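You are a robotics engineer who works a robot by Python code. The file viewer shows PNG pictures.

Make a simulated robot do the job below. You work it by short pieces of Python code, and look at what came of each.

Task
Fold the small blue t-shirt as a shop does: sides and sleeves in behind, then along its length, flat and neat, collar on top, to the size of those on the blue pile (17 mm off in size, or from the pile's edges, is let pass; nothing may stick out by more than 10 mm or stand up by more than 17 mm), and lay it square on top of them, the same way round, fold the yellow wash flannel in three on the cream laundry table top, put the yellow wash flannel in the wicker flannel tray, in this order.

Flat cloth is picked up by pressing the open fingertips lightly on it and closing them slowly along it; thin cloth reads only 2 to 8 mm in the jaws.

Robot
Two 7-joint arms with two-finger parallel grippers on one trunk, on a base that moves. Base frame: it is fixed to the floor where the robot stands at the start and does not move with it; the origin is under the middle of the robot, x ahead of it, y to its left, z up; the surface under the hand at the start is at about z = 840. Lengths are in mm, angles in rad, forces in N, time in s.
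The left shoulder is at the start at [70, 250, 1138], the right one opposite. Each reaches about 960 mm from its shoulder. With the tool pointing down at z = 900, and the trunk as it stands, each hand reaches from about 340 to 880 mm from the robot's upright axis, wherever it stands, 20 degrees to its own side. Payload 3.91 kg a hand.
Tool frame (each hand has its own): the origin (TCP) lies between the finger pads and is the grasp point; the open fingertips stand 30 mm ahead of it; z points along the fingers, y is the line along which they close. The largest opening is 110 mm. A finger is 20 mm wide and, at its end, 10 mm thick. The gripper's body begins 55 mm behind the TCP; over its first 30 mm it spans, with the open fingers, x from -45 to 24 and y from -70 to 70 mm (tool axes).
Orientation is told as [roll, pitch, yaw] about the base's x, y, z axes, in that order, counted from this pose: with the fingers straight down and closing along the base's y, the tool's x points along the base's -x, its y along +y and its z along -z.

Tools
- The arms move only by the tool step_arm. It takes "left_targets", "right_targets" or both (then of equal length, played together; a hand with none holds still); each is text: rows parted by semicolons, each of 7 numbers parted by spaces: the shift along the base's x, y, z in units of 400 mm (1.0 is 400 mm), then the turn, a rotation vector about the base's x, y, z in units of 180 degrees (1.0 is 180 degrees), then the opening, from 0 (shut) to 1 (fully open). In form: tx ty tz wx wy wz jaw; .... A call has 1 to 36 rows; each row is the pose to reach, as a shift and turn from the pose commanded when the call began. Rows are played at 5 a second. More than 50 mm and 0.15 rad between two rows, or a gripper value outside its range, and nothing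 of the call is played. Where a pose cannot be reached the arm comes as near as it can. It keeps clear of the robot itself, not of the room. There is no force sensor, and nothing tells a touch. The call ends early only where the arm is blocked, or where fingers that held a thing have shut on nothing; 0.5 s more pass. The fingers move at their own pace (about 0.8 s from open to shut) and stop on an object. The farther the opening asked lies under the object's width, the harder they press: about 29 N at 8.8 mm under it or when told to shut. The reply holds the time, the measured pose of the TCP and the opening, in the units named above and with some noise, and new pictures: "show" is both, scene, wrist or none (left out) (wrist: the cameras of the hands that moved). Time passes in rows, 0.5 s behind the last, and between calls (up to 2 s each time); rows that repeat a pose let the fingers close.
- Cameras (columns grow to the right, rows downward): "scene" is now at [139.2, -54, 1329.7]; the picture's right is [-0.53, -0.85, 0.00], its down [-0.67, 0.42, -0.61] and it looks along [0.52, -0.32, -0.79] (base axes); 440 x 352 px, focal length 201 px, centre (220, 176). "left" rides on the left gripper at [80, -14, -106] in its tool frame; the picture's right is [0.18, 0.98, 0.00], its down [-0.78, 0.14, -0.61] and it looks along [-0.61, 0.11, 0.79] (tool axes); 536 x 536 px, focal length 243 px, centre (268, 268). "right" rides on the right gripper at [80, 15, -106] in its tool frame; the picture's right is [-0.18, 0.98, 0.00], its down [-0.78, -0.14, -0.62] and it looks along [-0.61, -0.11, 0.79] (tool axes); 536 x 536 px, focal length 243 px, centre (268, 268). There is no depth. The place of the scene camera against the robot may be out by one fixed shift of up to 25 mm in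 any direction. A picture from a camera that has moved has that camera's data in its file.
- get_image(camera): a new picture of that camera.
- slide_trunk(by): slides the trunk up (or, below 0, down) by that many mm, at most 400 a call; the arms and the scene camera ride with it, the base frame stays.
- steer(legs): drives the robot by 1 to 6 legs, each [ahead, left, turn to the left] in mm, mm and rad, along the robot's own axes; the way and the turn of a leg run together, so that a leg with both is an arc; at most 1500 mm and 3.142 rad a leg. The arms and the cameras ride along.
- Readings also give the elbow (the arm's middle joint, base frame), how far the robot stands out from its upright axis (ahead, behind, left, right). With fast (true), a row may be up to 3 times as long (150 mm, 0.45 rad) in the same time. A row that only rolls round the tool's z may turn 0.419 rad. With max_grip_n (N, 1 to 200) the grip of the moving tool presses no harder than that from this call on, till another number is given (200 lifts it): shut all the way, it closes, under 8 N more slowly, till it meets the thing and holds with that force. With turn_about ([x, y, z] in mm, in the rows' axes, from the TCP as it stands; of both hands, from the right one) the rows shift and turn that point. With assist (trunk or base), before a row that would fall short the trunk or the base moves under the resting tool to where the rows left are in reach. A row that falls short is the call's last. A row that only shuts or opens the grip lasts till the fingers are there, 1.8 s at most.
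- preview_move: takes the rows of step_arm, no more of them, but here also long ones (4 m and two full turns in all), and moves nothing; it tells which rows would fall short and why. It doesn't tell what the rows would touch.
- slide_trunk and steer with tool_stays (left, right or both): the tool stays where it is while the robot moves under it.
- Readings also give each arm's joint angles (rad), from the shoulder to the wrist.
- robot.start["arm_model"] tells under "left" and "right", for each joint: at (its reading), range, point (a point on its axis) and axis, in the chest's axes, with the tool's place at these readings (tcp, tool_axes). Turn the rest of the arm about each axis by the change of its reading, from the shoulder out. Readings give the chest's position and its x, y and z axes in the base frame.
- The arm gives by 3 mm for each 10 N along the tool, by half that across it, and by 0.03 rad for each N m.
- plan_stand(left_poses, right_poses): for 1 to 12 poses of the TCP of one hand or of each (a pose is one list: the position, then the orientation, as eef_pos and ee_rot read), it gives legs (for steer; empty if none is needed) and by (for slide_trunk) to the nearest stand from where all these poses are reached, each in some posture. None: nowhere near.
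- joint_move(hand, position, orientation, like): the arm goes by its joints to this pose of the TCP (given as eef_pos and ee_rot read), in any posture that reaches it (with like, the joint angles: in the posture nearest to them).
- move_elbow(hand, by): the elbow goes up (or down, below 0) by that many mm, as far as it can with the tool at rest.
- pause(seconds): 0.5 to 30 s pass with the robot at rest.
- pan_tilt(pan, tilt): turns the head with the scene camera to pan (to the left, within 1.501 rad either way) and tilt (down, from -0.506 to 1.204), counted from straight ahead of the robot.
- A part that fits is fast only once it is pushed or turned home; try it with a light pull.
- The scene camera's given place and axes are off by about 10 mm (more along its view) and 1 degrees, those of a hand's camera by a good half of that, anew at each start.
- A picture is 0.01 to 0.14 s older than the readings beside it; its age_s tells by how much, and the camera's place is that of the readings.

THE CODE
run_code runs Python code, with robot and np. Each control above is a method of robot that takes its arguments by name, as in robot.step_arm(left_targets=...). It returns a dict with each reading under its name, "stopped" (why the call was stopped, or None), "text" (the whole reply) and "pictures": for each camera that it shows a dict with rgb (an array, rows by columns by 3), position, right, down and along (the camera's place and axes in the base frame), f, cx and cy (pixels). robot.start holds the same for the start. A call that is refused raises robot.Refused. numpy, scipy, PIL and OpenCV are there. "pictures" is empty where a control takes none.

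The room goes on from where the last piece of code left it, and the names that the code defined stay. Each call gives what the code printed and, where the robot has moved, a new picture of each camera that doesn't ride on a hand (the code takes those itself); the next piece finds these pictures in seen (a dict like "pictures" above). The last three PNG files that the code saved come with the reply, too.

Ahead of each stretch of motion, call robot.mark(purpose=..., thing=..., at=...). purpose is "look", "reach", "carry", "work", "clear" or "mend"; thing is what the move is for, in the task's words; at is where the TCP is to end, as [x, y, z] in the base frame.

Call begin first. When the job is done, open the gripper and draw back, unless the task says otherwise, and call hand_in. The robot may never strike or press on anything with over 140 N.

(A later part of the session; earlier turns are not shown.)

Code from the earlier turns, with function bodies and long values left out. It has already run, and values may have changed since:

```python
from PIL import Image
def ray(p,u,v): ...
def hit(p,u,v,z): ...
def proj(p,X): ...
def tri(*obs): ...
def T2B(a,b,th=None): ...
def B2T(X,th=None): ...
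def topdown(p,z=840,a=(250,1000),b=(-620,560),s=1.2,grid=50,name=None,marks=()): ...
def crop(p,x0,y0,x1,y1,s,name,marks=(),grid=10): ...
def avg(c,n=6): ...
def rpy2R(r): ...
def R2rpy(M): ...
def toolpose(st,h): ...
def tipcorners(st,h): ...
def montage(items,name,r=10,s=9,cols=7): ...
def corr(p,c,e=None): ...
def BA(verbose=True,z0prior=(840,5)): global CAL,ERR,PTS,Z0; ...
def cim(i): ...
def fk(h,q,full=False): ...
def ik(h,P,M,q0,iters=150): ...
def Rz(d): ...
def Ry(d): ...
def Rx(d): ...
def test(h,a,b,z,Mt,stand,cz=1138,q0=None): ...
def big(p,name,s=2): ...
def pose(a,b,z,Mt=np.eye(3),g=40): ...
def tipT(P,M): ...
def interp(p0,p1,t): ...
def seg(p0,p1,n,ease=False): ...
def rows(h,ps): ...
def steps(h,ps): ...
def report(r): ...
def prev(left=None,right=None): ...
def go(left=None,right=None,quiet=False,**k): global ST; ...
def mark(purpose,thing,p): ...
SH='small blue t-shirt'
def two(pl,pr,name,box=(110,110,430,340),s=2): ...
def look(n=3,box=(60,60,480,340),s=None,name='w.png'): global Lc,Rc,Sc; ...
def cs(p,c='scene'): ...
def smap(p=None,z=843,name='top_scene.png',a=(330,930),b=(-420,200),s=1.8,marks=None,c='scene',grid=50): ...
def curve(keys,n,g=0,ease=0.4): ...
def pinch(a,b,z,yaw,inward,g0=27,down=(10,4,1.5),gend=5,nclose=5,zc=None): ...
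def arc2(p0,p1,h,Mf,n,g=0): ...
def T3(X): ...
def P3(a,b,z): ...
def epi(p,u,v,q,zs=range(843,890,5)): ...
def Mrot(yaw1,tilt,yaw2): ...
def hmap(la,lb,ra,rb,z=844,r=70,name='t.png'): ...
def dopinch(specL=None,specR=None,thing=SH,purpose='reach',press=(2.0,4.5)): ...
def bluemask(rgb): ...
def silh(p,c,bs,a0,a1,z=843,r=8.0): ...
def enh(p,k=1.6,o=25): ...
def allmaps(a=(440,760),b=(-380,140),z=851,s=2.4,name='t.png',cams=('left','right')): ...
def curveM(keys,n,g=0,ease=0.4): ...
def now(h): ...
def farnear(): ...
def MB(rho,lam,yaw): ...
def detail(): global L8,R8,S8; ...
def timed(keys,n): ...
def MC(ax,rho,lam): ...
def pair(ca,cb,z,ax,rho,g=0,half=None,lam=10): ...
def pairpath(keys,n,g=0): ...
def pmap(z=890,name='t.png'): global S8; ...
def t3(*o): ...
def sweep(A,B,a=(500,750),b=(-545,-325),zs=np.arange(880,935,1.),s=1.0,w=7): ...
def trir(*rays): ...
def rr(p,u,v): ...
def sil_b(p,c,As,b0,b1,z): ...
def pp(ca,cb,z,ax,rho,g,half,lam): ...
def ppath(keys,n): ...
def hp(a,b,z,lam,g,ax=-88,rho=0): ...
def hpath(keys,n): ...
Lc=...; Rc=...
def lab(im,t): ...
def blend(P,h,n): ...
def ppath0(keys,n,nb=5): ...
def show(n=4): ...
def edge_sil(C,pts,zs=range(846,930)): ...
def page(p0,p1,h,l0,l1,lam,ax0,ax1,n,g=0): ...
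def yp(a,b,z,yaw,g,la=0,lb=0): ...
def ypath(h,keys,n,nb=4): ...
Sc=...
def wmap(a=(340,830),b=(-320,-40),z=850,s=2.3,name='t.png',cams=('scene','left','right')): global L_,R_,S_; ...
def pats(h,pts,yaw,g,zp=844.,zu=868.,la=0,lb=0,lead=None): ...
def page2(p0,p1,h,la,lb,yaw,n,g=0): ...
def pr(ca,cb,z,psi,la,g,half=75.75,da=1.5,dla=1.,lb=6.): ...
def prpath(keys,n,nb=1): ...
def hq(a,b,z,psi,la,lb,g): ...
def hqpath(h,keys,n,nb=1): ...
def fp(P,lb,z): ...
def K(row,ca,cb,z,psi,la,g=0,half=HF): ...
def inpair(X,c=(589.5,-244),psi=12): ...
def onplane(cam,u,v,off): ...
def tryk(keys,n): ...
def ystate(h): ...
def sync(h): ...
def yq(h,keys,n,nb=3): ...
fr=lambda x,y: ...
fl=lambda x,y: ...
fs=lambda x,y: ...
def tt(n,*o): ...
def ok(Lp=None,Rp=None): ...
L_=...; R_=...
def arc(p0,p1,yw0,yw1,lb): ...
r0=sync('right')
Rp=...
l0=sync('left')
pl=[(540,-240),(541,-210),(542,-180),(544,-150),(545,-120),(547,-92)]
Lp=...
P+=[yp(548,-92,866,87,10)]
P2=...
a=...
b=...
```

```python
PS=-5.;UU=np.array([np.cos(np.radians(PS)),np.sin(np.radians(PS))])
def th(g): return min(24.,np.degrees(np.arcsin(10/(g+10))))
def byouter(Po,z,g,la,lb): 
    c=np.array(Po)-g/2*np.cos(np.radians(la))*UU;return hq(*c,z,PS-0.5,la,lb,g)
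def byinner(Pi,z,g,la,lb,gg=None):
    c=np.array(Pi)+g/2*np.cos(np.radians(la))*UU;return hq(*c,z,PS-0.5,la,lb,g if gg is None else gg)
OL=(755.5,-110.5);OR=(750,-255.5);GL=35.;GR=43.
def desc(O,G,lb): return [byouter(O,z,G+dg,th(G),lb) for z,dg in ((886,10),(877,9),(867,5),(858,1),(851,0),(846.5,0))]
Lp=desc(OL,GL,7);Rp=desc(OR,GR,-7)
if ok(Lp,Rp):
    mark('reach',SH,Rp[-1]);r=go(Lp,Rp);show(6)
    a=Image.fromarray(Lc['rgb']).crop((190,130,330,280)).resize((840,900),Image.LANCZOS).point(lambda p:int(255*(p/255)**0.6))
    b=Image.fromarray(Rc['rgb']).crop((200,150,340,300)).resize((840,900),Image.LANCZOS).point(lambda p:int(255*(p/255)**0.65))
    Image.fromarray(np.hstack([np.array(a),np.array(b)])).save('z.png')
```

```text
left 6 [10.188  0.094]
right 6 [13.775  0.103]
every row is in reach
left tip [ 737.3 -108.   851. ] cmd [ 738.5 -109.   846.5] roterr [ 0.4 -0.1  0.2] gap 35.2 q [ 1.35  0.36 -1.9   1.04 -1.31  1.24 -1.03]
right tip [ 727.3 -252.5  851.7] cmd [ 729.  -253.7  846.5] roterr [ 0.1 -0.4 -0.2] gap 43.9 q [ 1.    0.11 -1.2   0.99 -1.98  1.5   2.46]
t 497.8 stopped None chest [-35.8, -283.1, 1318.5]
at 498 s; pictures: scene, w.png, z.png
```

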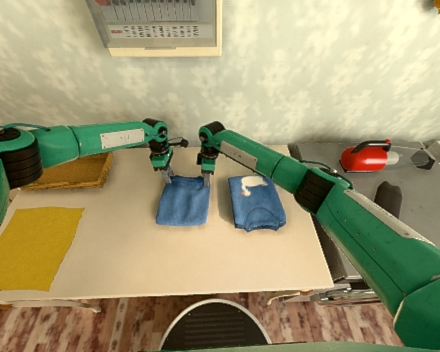

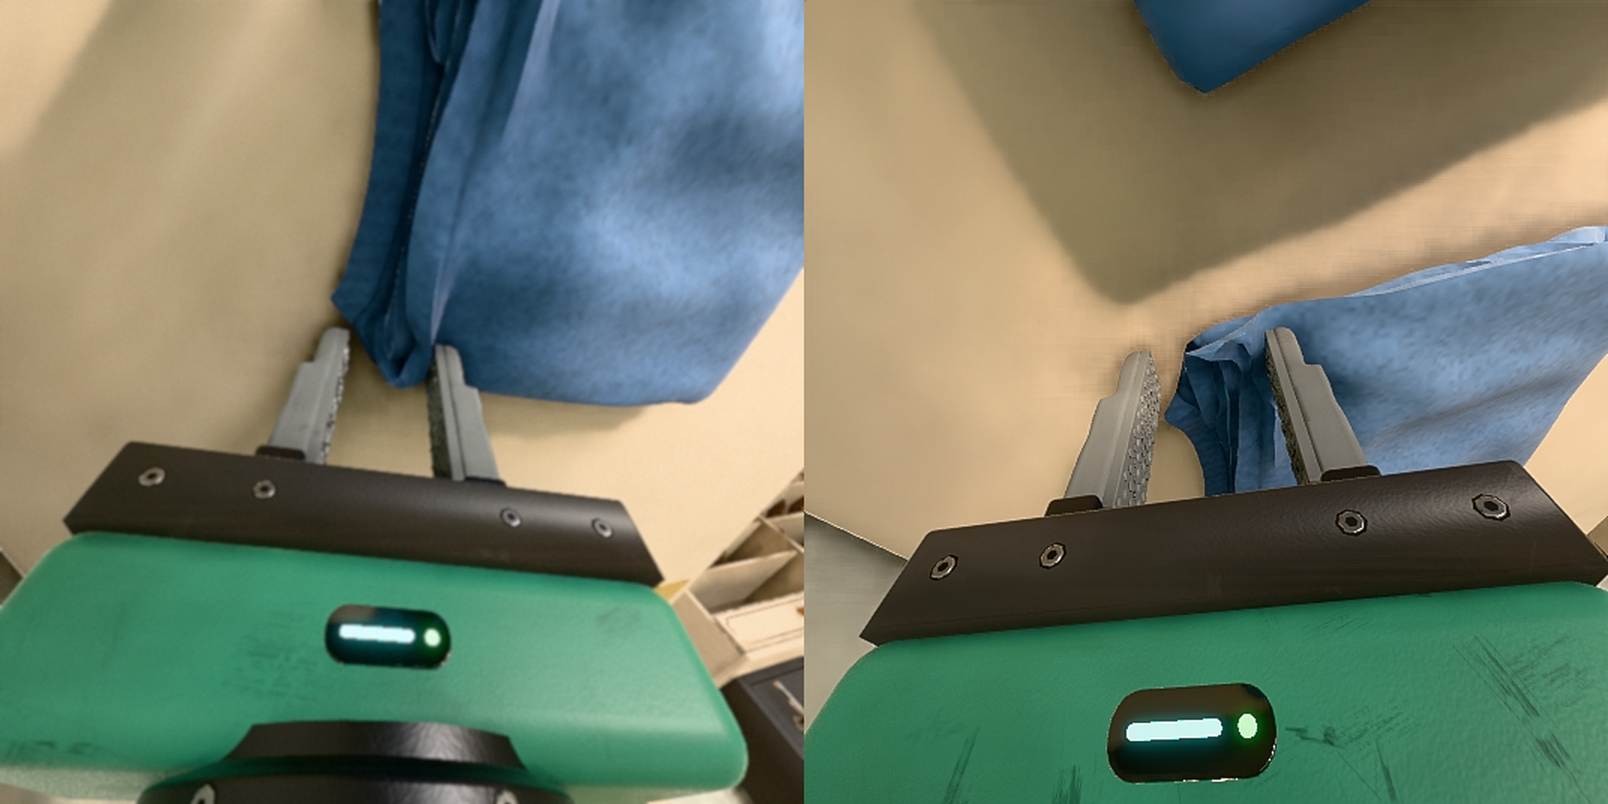

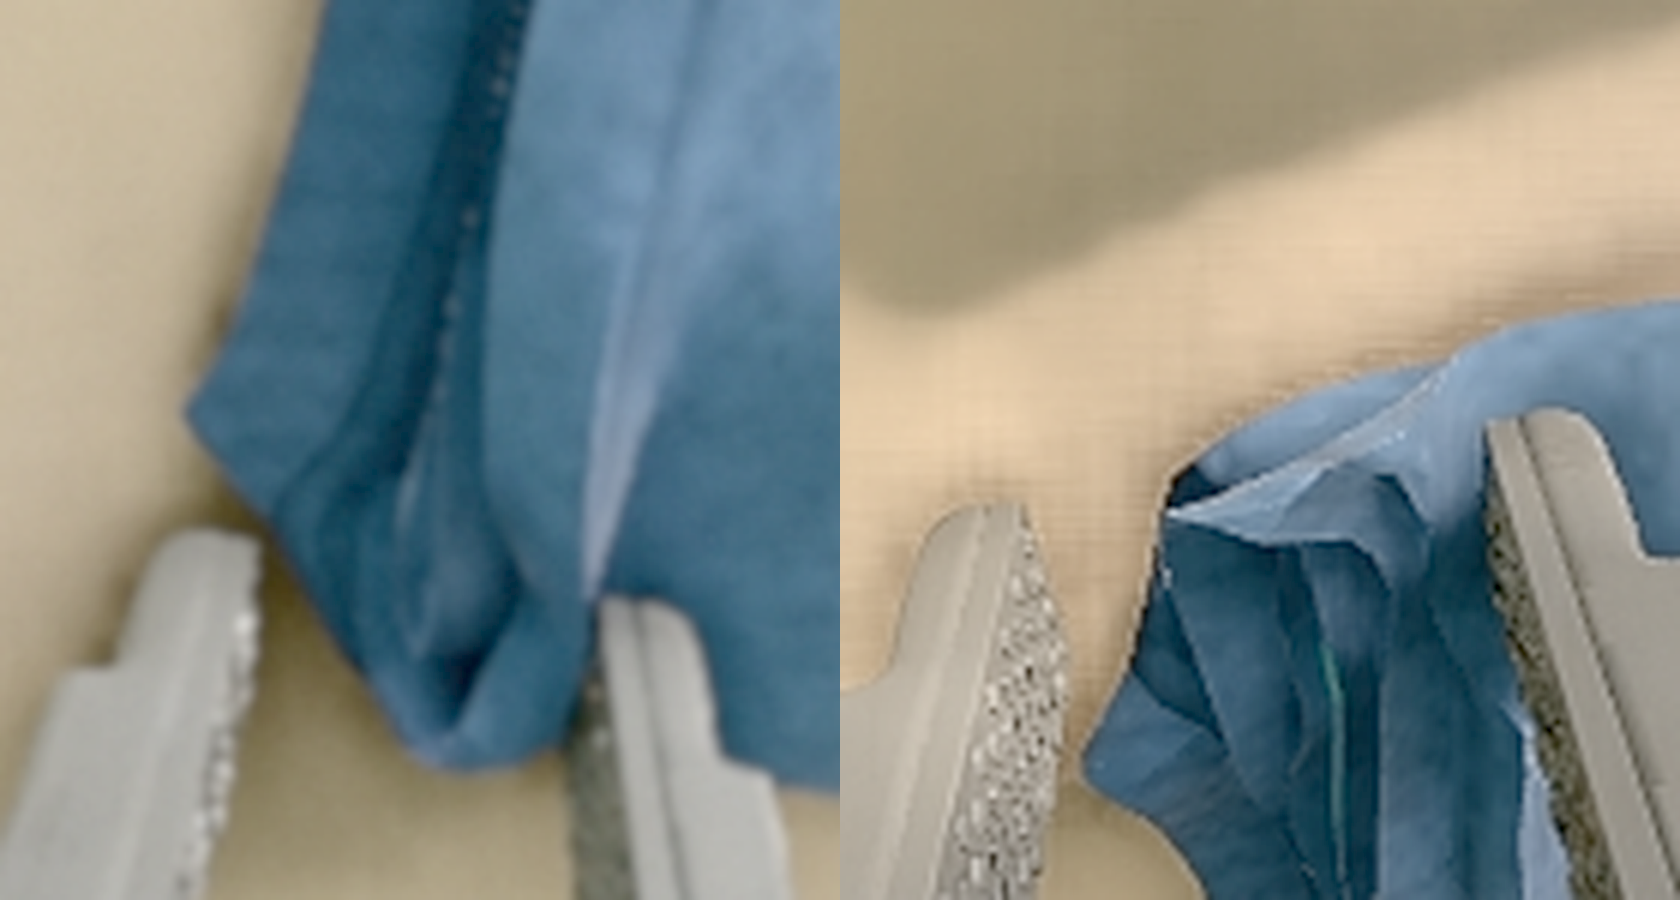

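```python
def closing(O,G,lb,z):
    Pi=np.array(O)-G*np.cos(np.radians(th(G)))*UU
    gs=np.linspace(G,8,8)[1:]
    return [byinner(Pi,z,g,th(g),lb) for g in gs]+[byinner(Pi,z,7,24,lb,0)]*2
Lp=closing(OL,GL,7,846.8);Rp=closing(OR,GR,-7,847.2)
if ok(Lp,Rp):
    go(Lp,Rp)
    l0=sync('left');r0=sync('right');print(l0,r0)
    Lp=hqpath('left',[(0,*l0,PS-.5,24,7,0),(5,l0[0]-3,l0[1],888,PS-.5,24,7,0)],5);Rp=hqpath('right',[(0,*r0,PS-.5,24,-7,0),(5,r0[0]-3,r0[1],888,PS-.5,24,-7,0)],5)
    mark('carry',SH,yp(555,-441,897,91,0));go(Lp,Rp);show(8)
    a=Image.fromarray(Lc['rgb']).crop((170,80,350,280)).resize((810,900),Image.LANCZOS).point(lambda p:int(255*(p/255)**0.6))
    b=Image.fromarray(Rc['rgb']).crop((190,130,370,330)).resize((810,900),Image.LANCZOS).point(lambda p:int(255*(p/255)**0.65))
    Image.fromarray(np.hstack([np.array(a),np.array(b)])).save('z.png')
```

```text
left 9 [1.762 0.054]
right 9 [2.284 0.057]
every row is in reach
left tip [ 724.8 -107.1  851.1] cmd [ 724.7 -107.8  846.8] roterr [-0.1  0.   0.1] gap 5.0 q [ 1.31  0.28 -1.88  0.85 -1.21  1.44 -1.13]
right tip [ 711.2 -251.5  851.9] cmd [ 711.1 -252.1  847.2] roterr [ 0.4 -0.1 -0.1] gap 6.5 q [ 1.02  0.03 -1.16  0.78 -1.84  1.63  2.35]
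t 499.9 stopped None chest [-34.7, -283.7, 1318.3]
[ 724.69023589 -107.80449491  846.8       ] [ 711.11826398 -252.09828888  847.2       ]
left tip [ 720.8 -106.3  888.5] cmd [ 721.7 -107.8  888. ] roterr [0.1 0.1 0.1] gap 4.6 q [ 1.37  0.33 -1.87  0.97 -1.2   1.47 -1.06]
right tip [ 707.1 -251.   888.9] cmd [ 708.1 -252.1  888. ] roterr [ 0.2 -0.   0. ] gap 5.2 q [ 1.04  0.08 -1.14  0.9  -1.82  1.69  2.44]
t 501.4 stopped None chest [-33.2, -283.7, 1318.0]
at 501 s; pictures: scene, w.png, z.png
```

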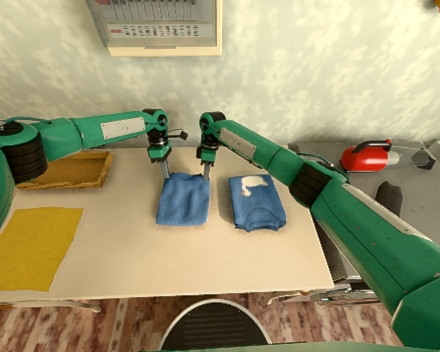

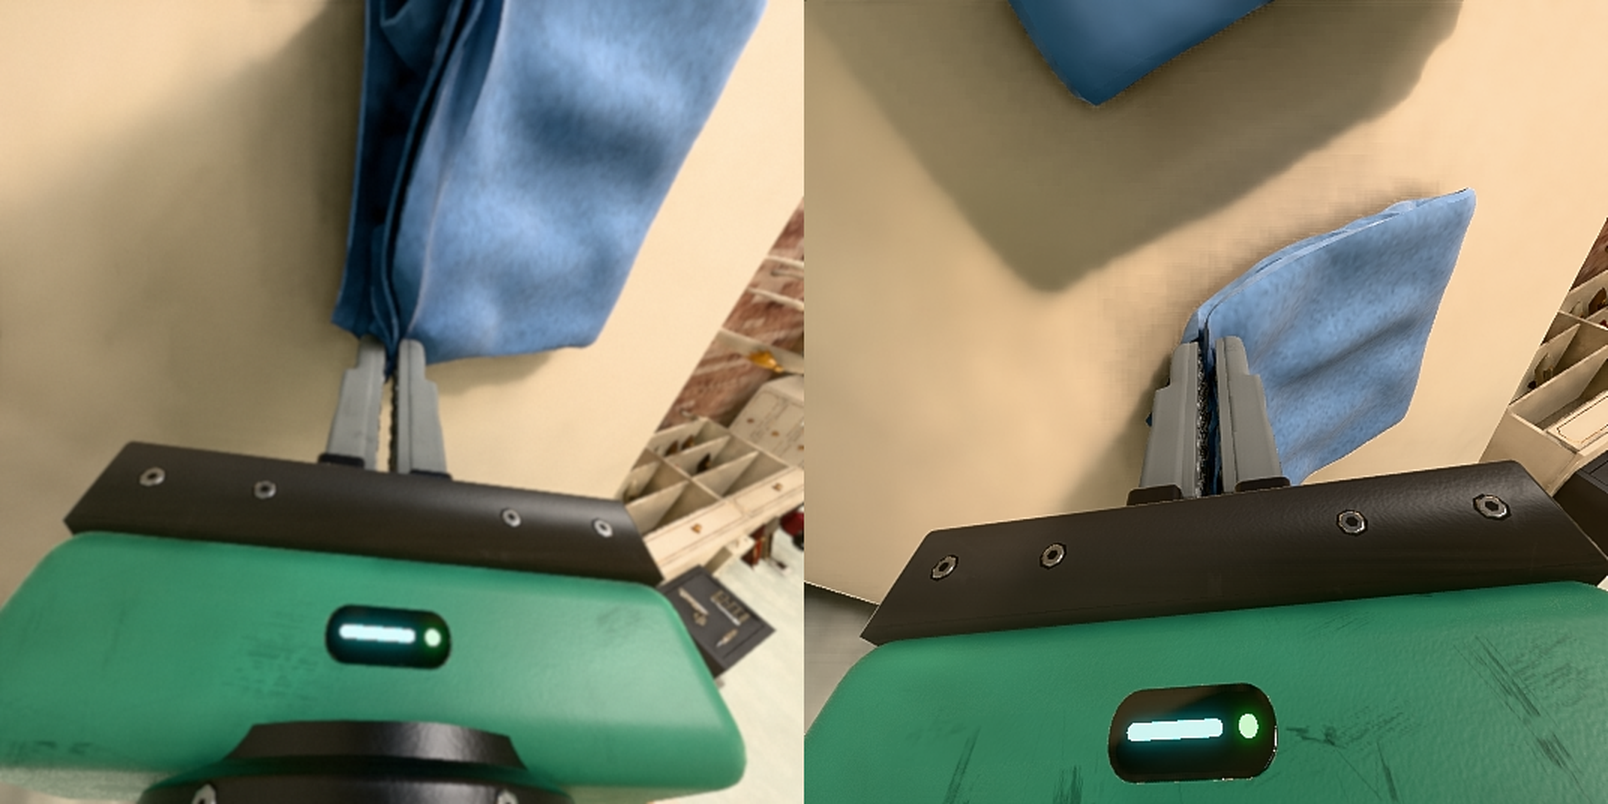

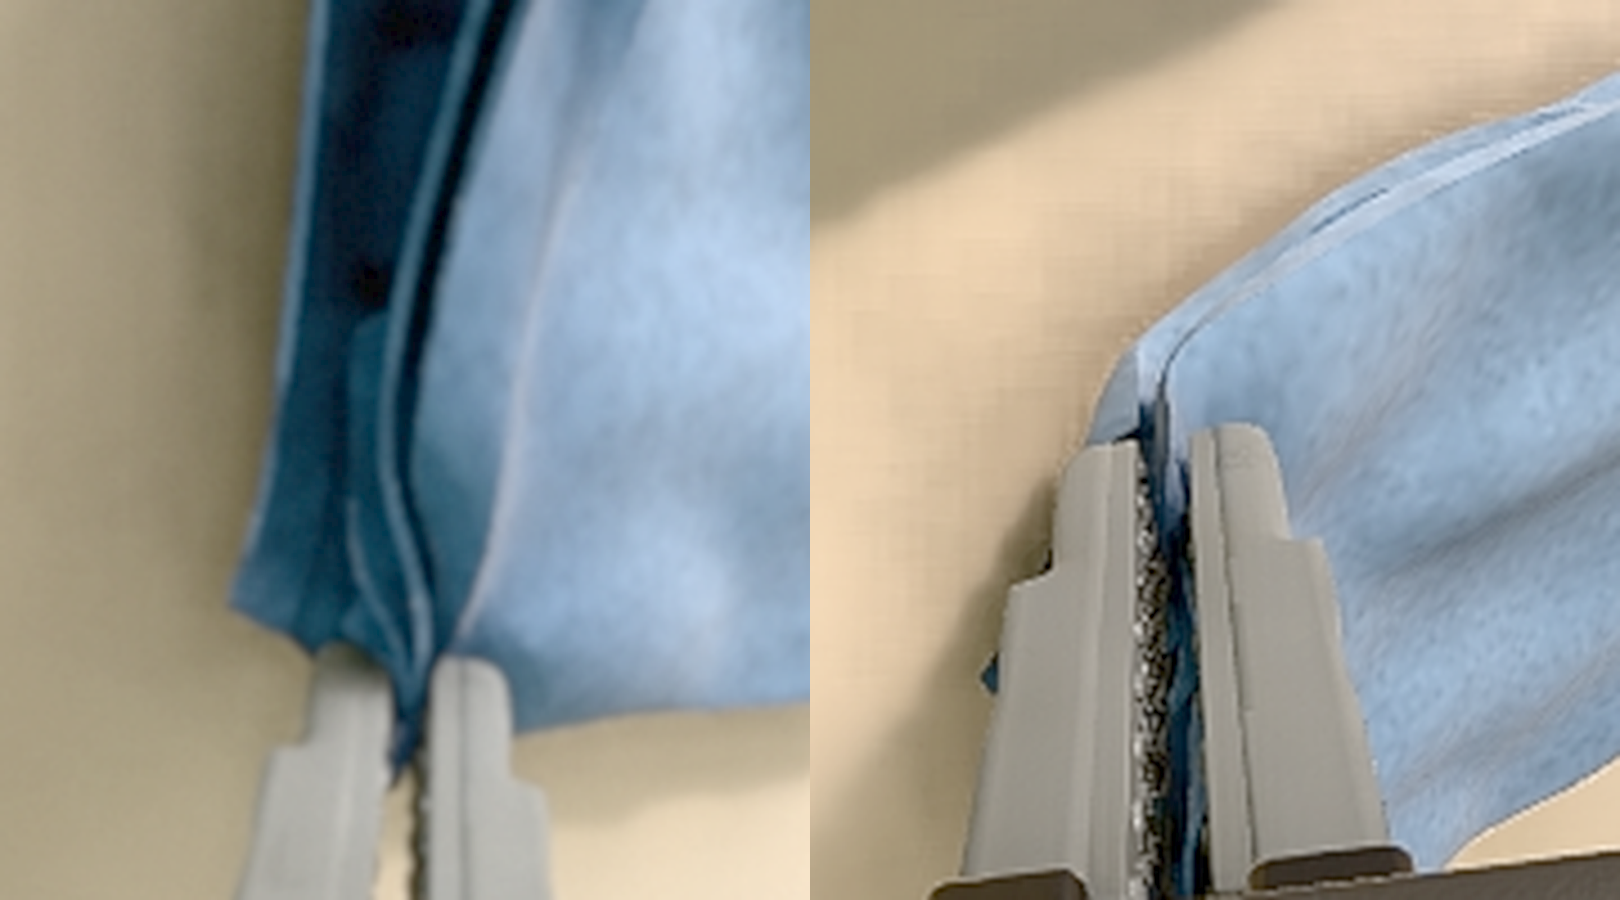

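```python
HF=72.47
def K(row,ca,cb,z,psi,la,g=0,half=None): return (row,ca,cb,z,psi,la,g,HF if half is None else half,0,0,7)
keys=[K(0,714.9,-179.95,888,-5.4,24),K(5,695,-179,945,-5.2,21),K(10,675,-178,1000,-4.5,14),K(13,672,-178,1028,-4,9)]
Lp,Rp=prpath(keys,13,nb=3)
if ok(Lp,Rp):
    go(Lp,Rp);show(6)
    S_=cs(Sc);u,v=proj(S_,P3(670,-178,950));u=int(u);v=int(v)
    Image.fromarray(Sc['rgb']).crop((u-50,v-50,u+120,v+70)).resize((1360,960),Image.LANCZOS).save('s.png')
```

```text
left 13 [12.844  0.031]
right 13 [12.697  0.031]
every row is in reach
left tip [ 675.9 -104.1 1028.8] cmd [ 677.1 -105.7 1028. ] roterr [-0.2  0.3 -0.1] gap 4.5 q [ 1.64  0.62 -1.85  1.59 -1.32  1.34 -0.72]
right tip [ 665.3 -249.9 1029.1] cmd [ 666.9 -250.3 1028. ] roterr [0.2 0.  0.3] gap 5.2 q [ 1.11  0.23 -1.09  1.5  -1.87  1.8   2.77]
t 504.4 stopped None chest [-33.5, -283.2, 1316.9]
at 505 s; pictures: scene, w.png, s.png
```

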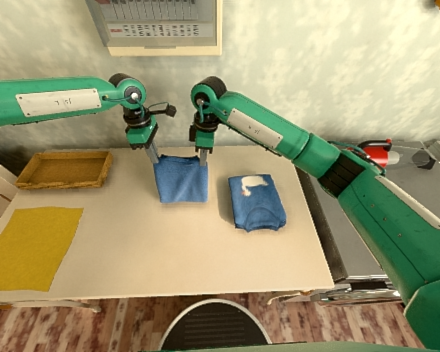

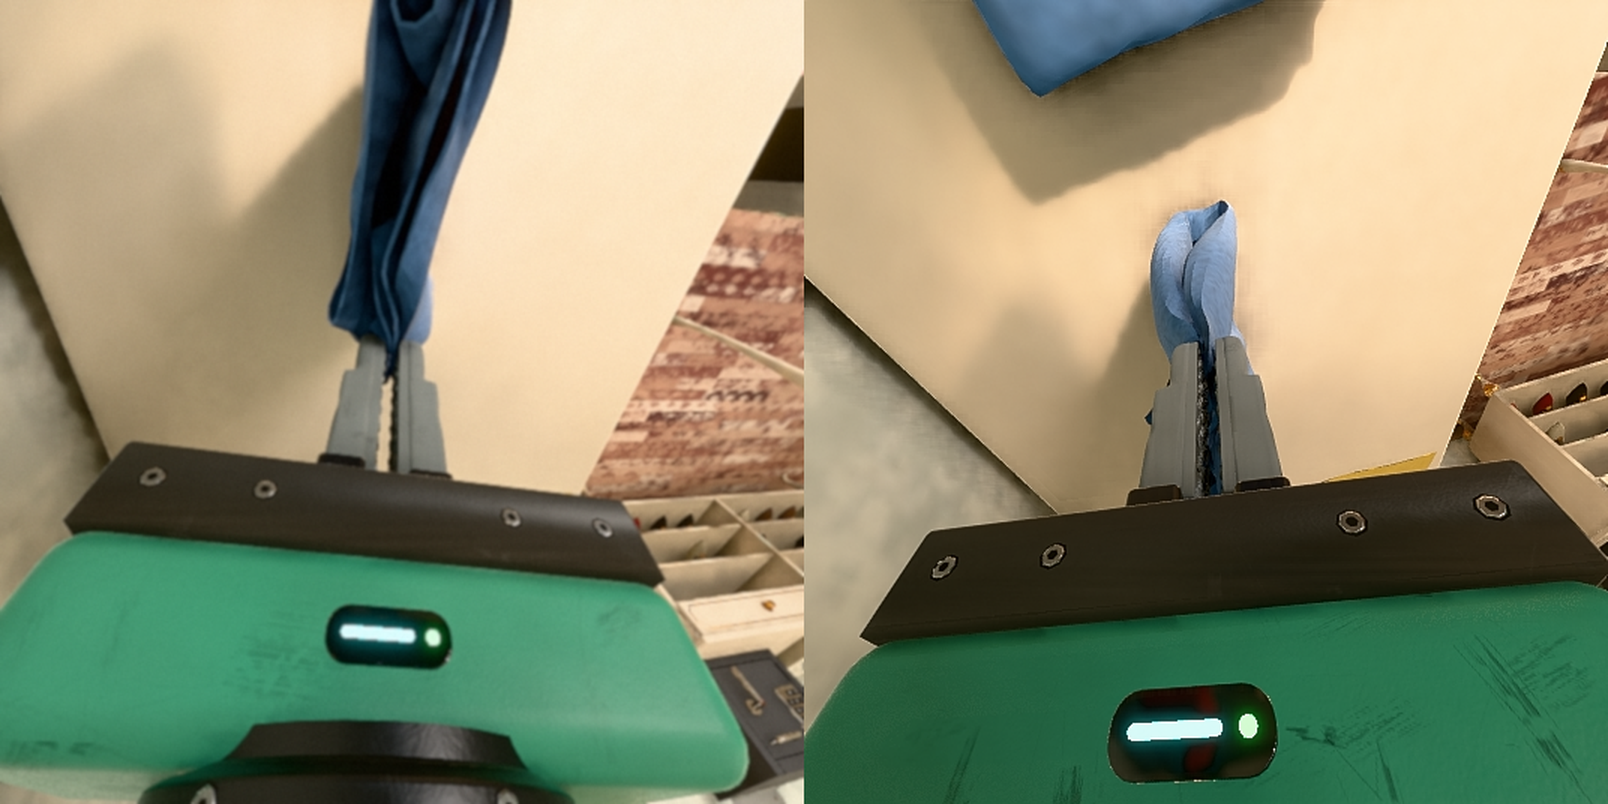

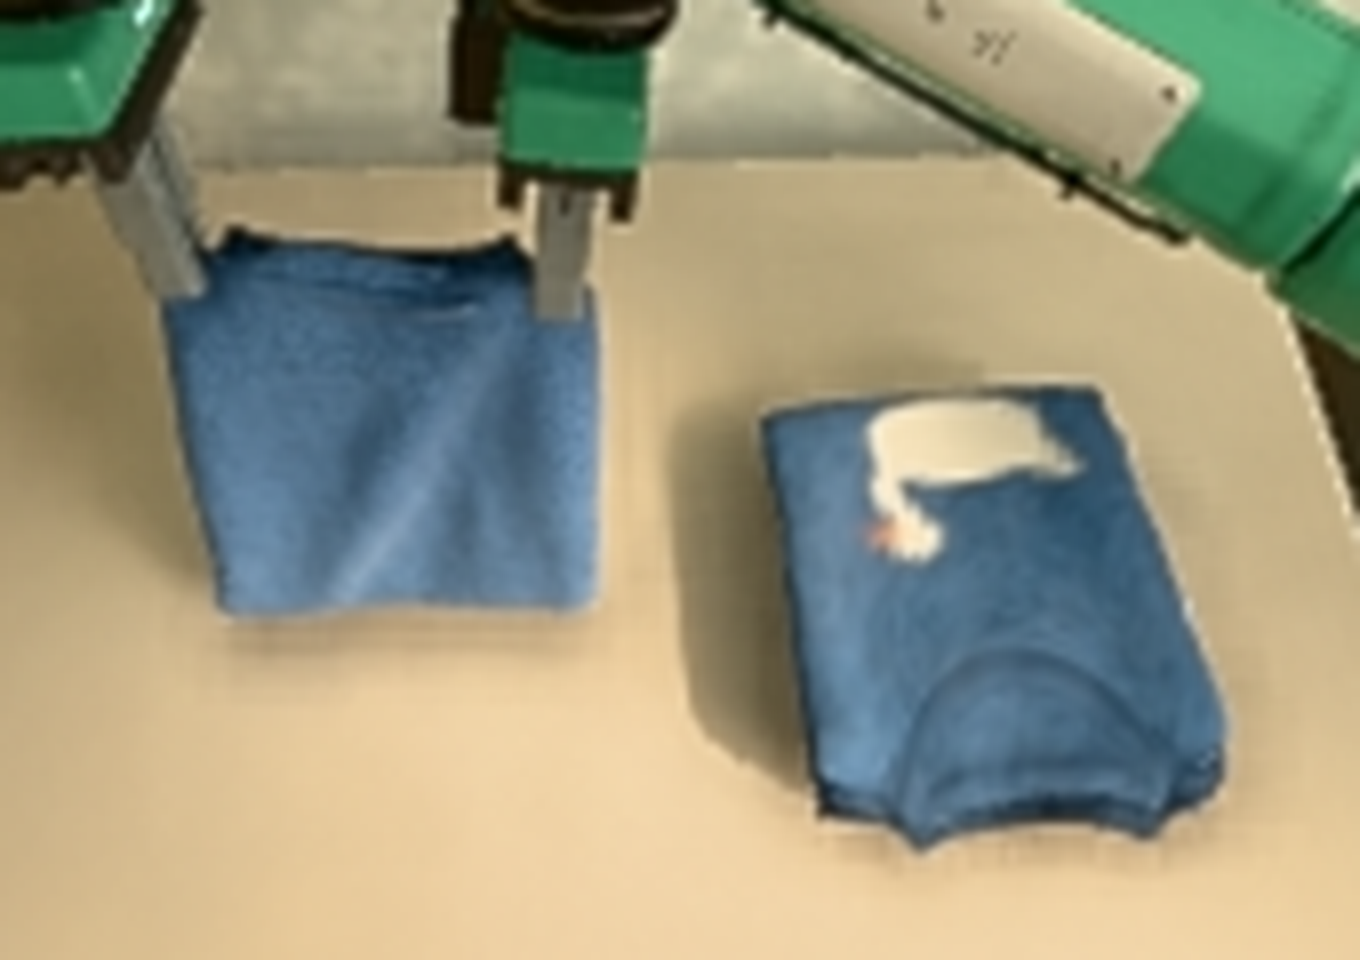

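```python
Spile3=avg('scene',16);S_=cs(Spile3);R_=cs(Rc,'right');L_=cs(Lc,'left')
u0,v0=u-50,v-50
fs=lambda x,y:(u0+x/8,v0+y/8)
for n,p in dict(foldL=(222,612),foldR=(597,606)).items(): print(n,[T3(hit(S_,*fs(*p),z)).round(0) for z in (845,855)])
print('foldR wrist',T3(hit(R_,(1225-804)/1.5,201/1.5,847)).round(0))
print('pile far-left',t3((R_,(1041-804)/1.5,96/1.5),(S_,*fs(762,415))))
print([T3(hit(R_,(1041-804)/1.5,96/1.5,z)).round(0) for z in (845,855,865,875)])
Image.fromarray(topdown(S_,z=873,a=(470,770),b=(-570,-310),s=3.6,grid=20)).save('t.png')
```

```text
foldL [array([629., -82., 845.]), array([624., -85., 855.])]
foldR [array([ 627., -258.,  845.]), array([ 622., -258.,  855.])]
foldR wrist [ 618. -250.  847.]
pile far-left (array([ 710.7, -337.7,  880.7]), [1.2, 1.2])
[array([ 717., -336.,  845.]), array([ 715., -336.,  855.]), array([ 714., -336.,  865.]), array([ 712., -336.,  875.])]
at 505 s; pictures: t.png
```

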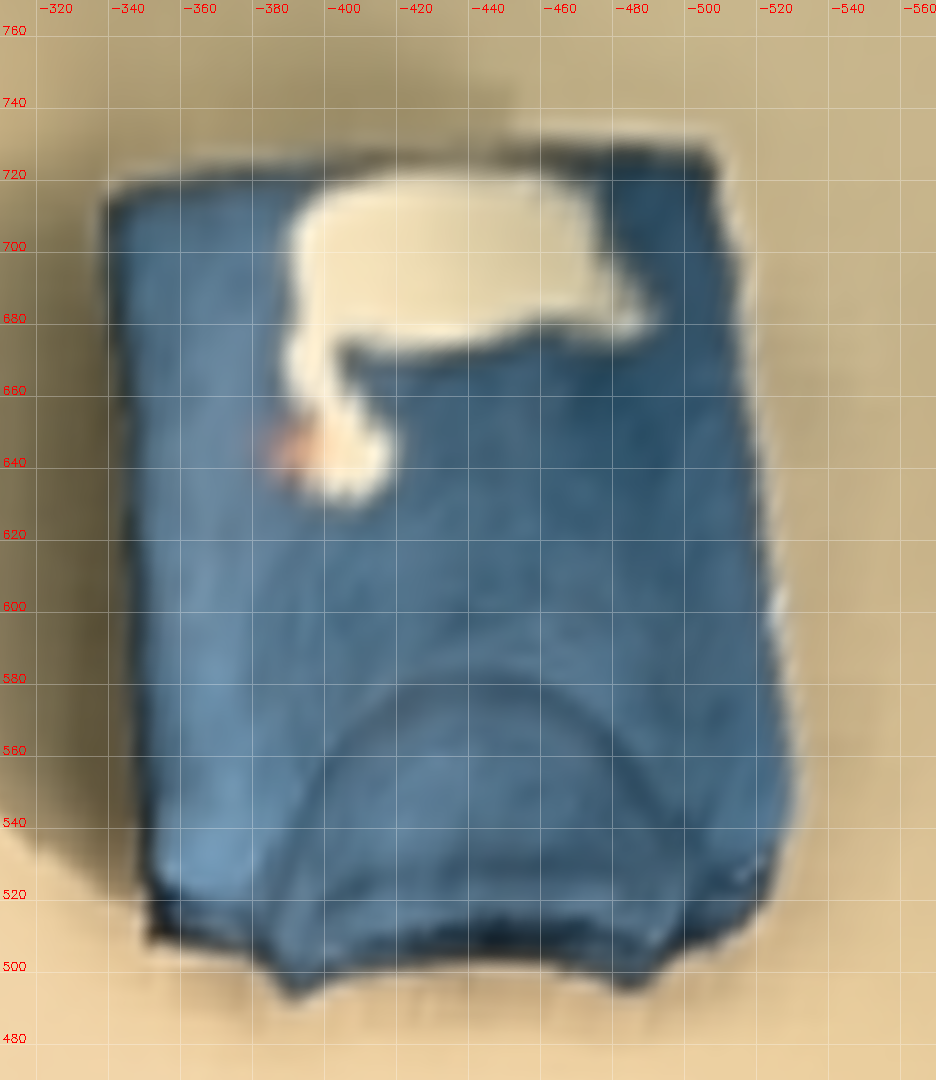

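```python
keys=[K(0,672,-178,1028,-4,9),K(4,672,-190,1075,-3,4),K(9,695,-270,1100,0,0),K(14,730,-380,1098,2.8,0),K(18,742,-422,1082,3.5,0),K(21,738,-425.5,1067,3.5,-1)]
Lp,Rp=prpath(keys,21,nb=1)
if ok(Lp,Rp):
    mark('carry',SH,yp(541,-442,897,91,0));go(Lp,Rp);show(4)
    S_=cs(Sc);Image.fromarray(Sc['rgb']).crop((190,110,330,245)).resize((1120,1080),Image.LANCZOS).save('s.png')
```

```text
left 21 [25.798  0.025]
right 21 [26.268  0.025]
every row is in reach
left tip [ 732.  -351.6 1068.2] cmd [ 733.6 -353.2 1067. ] roterr [ 0.2  0.4 -0. ] gap 4.5 q [ 1.67  0.07 -1.81  1.24 -1.36  1.27 -0.38]
right tip [ 740.9 -496.4 1067.6] cmd [ 742.4 -497.8 1067. ] roterr [ 0.2 -0.1  0.1] gap 5.2 q [ 1.17  0.69 -1.04  1.56 -1.81  1.72  2.27]
t 510.6 stopped None chest [-34.1, -285.6, 1318.4]
at 511 s; pictures: scene, w.png, s.png
```

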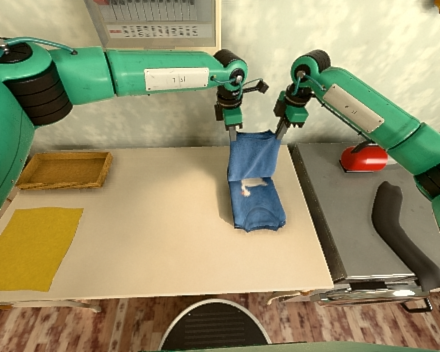

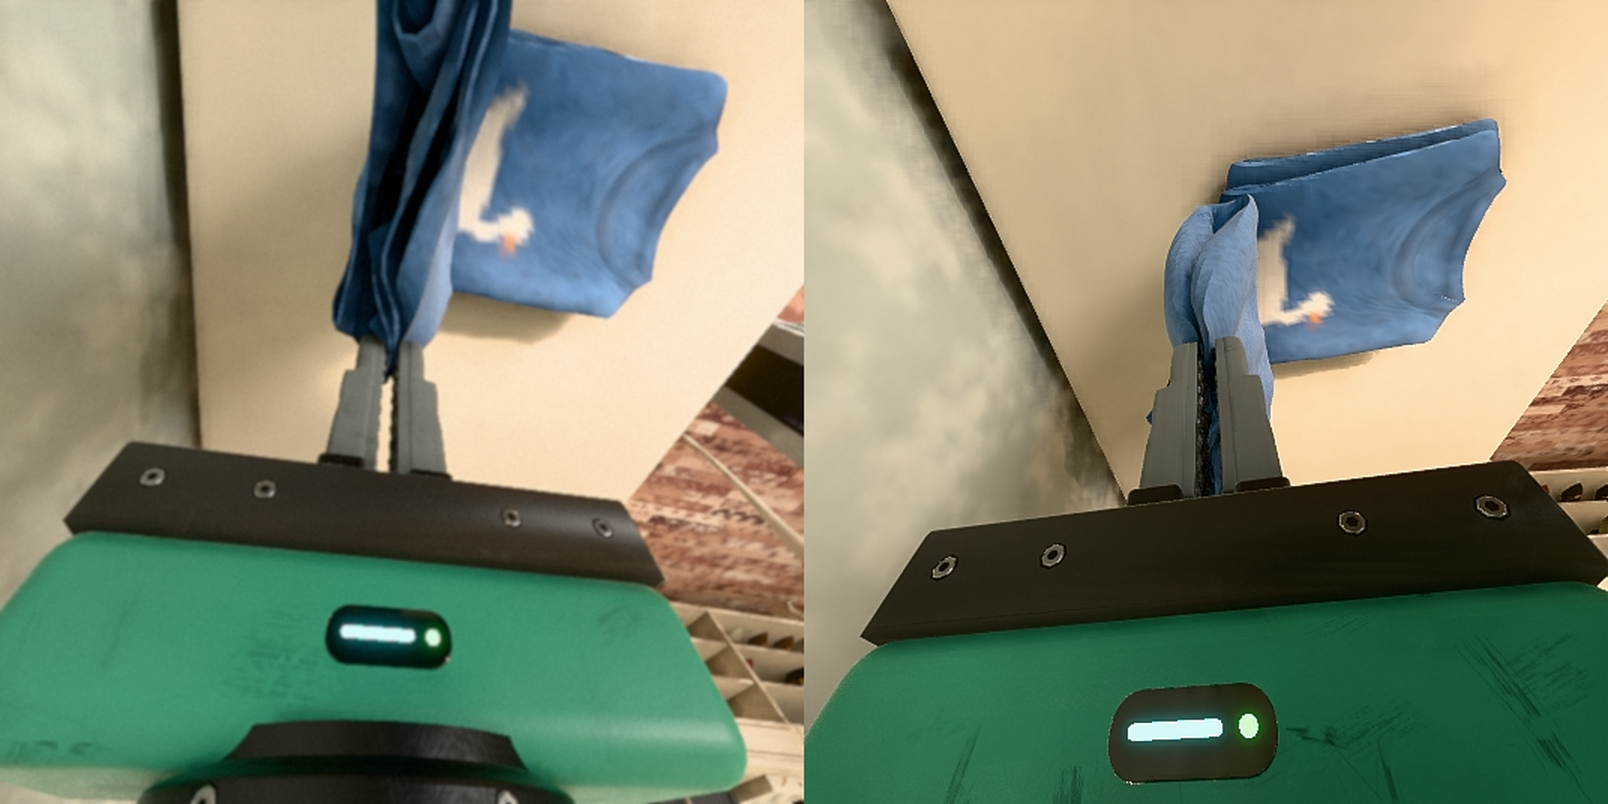

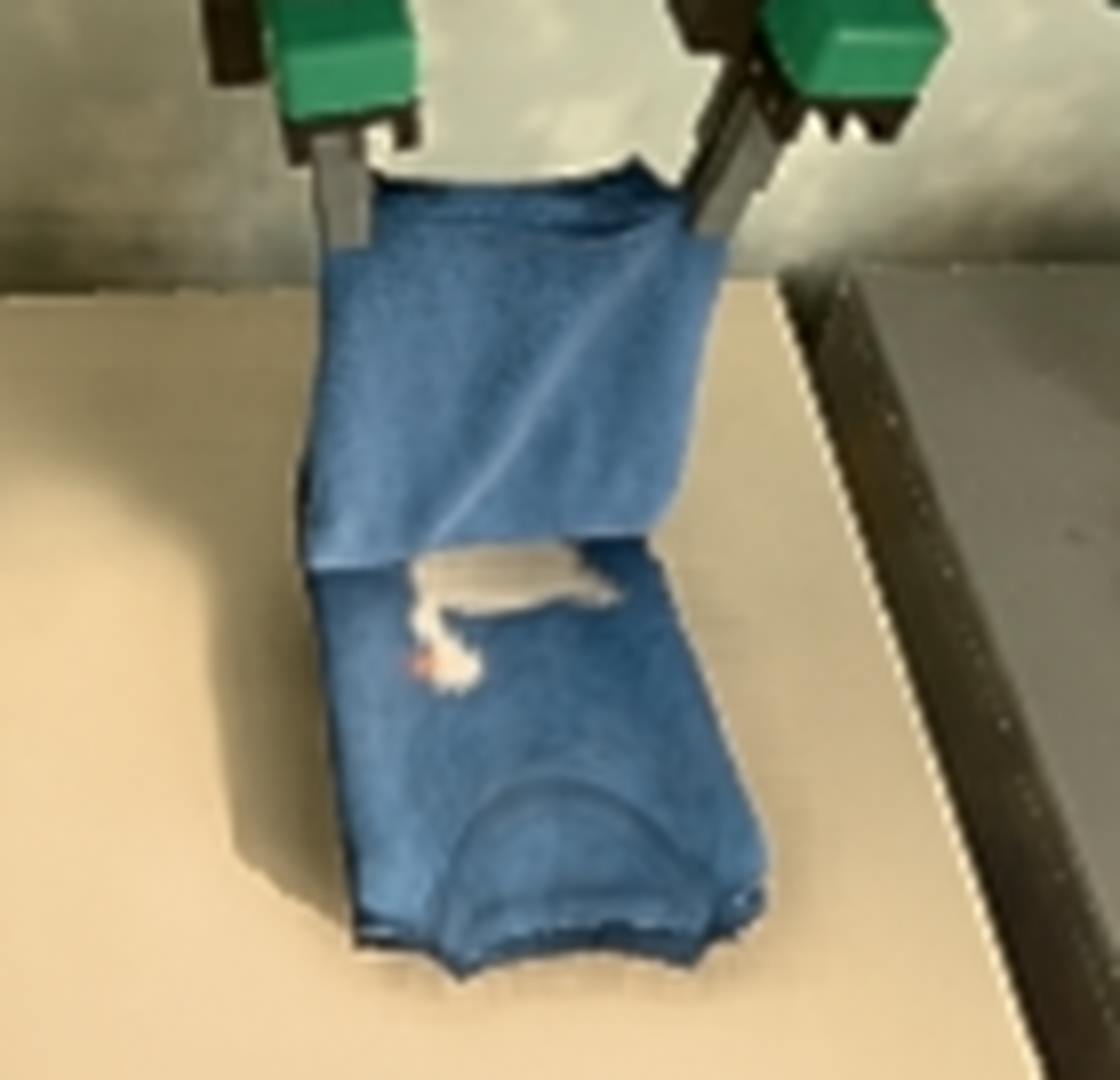

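```python
look(8);S_=cs(Sc);R_=cs(Rc,'right');L_=cs(Lc,'left')
fs=lambda x,y:(190+x/8,110+y/8)
print('foldR',t3((R_,(1252-804)/1.5,195/1.5),(S_,*fs(655,530))))
print('foldL',[T3(hit(S_,*fs(308,568),z)).round(0) for z in (875,885,895)],[T3(hit(L_,452/1.5,292/1.5,z)).round(0) for z in (875,885,895)])
print('foldM',[T3(hit(S_,*fs(490,541),z)).round(0) for z in (875,885,895)])
Image.fromarray(np.hstack([topdown(L_,z=873,a=(470,790),b=(-560,-310),s=3,grid=20),topdown(R_,z=873,a=(470,790),b=(-560,-310),s=3,grid=20)])).save('t.png')
Image.fromarray(Rc['rgb']).crop((220,90,350,260)).resize((780,1020),Image.LANCZOS).save('z.png')
```

```text
foldR (array([ 706.6, -507.2,  892.4]), [1.5, 1.5])
foldL [array([ 701., -341.,  875.]), array([ 694., -341.,  885.]), array([ 686., -340.,  895.])] [array([ 673., -341.,  875.]), array([ 675., -343.,  885.]), array([ 677., -346.,  895.])]
foldM [array([ 714., -432.,  875.]), array([ 707., -430.,  885.]), array([ 700., -428.,  895.])]
at 511 s; pictures: w.png, t.png, z.png
```

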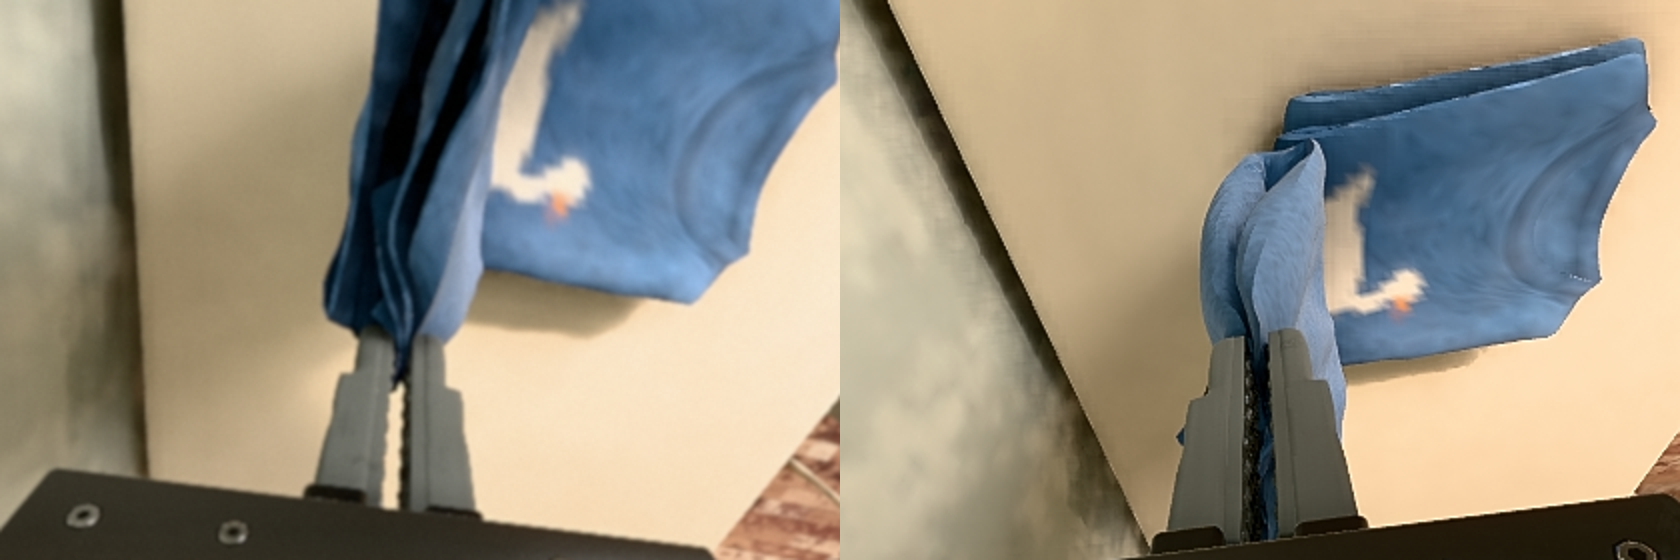

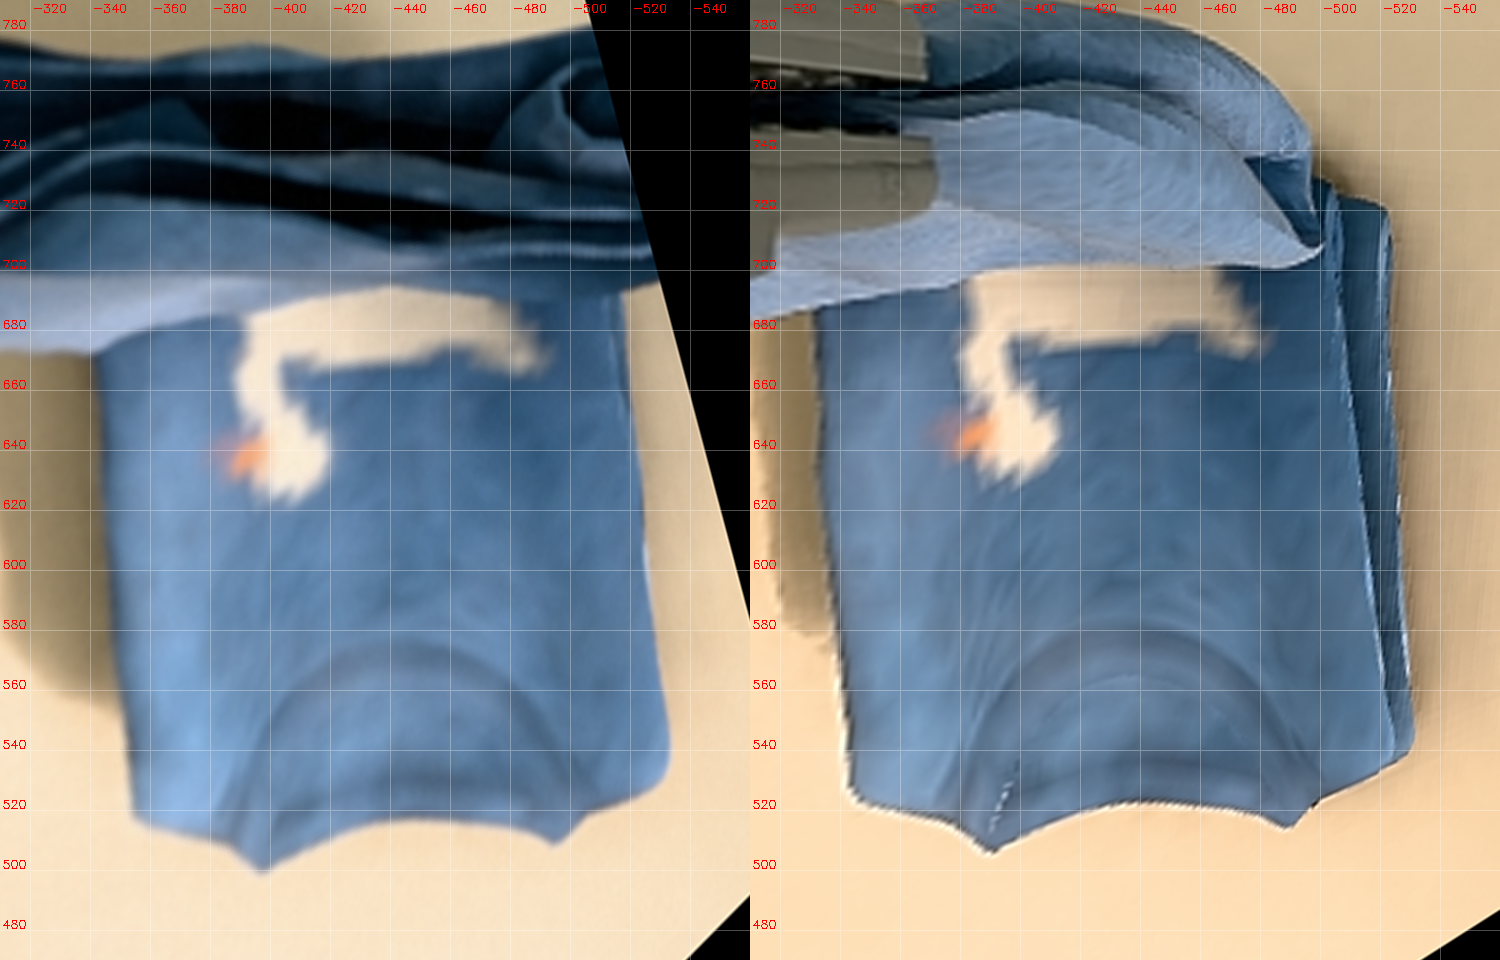

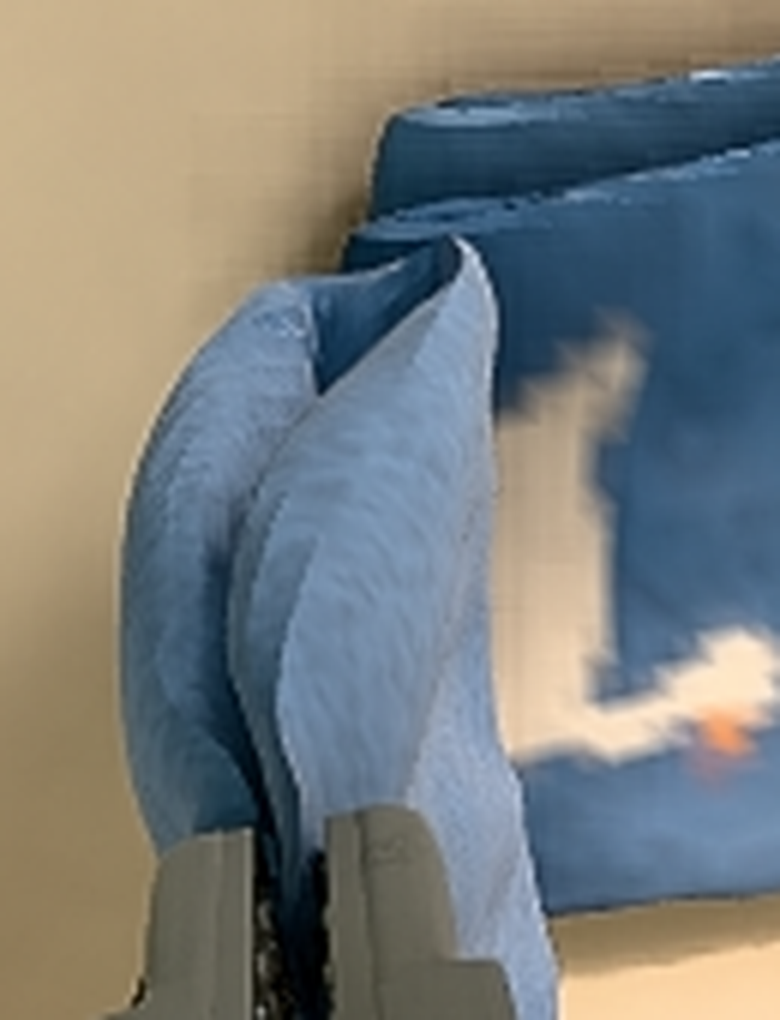

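```python
ax=lambda a:-442+(a-541)*np.tan(np.radians(4.9))
keys=[K(0,738,-425.5,1067,3.5,-1),K(3,765,ax(765),1082,3.5,0),K(6,790,ax(790),1074,3.5,0),K(9,787,ax(787),1054,3.5,-3),K(13,745,ax(745),1050,3.5,-9),K(17,695,ax(695),1041,3.5,-16),K(22,632,ax(632),1003,3.5,-25),K(27,587,ax(587),960,3.5,-33),K(31,561,ax(561),923,3.5,-38),K(34,551,ax(551),905,3.5,-40)]
Lp,Rp=prpath(keys,34,nb=1)
if ok(Lp,Rp):
    go(Lp[:13],Rp[:13]);show(4)
    S_=cs(Sc);Image.fromarray(Sc['rgb']).crop((190,110,330,245)).resize((1120,1080),Image.LANCZOS).save('s.png')
```

```text
left 34 [16.598  0.032]
right 34 [16.598  0.032]
every row is in reach
left tip [ 738.8 -351.3 1051.3] cmd [ 740.6 -352.2 1050. ] roterr [0.4 0.1 0.3] gap 4.5 q [ 1.68  0.08 -1.87  1.33 -1.51  1.16 -0.27]
right tip [ 747.5 -496.2 1051. ] cmd [ 749.4 -496.8 1050. ] roterr [ 0.1  0.1 -0. ] gap 5.1 q [ 1.12  0.73 -1.04  1.64 -1.91  1.59  2.28]
t 514.7 stopped None chest [-34.2, -286.0, 1318.4]
at 515 s; pictures: scene, w.png, s.png
```

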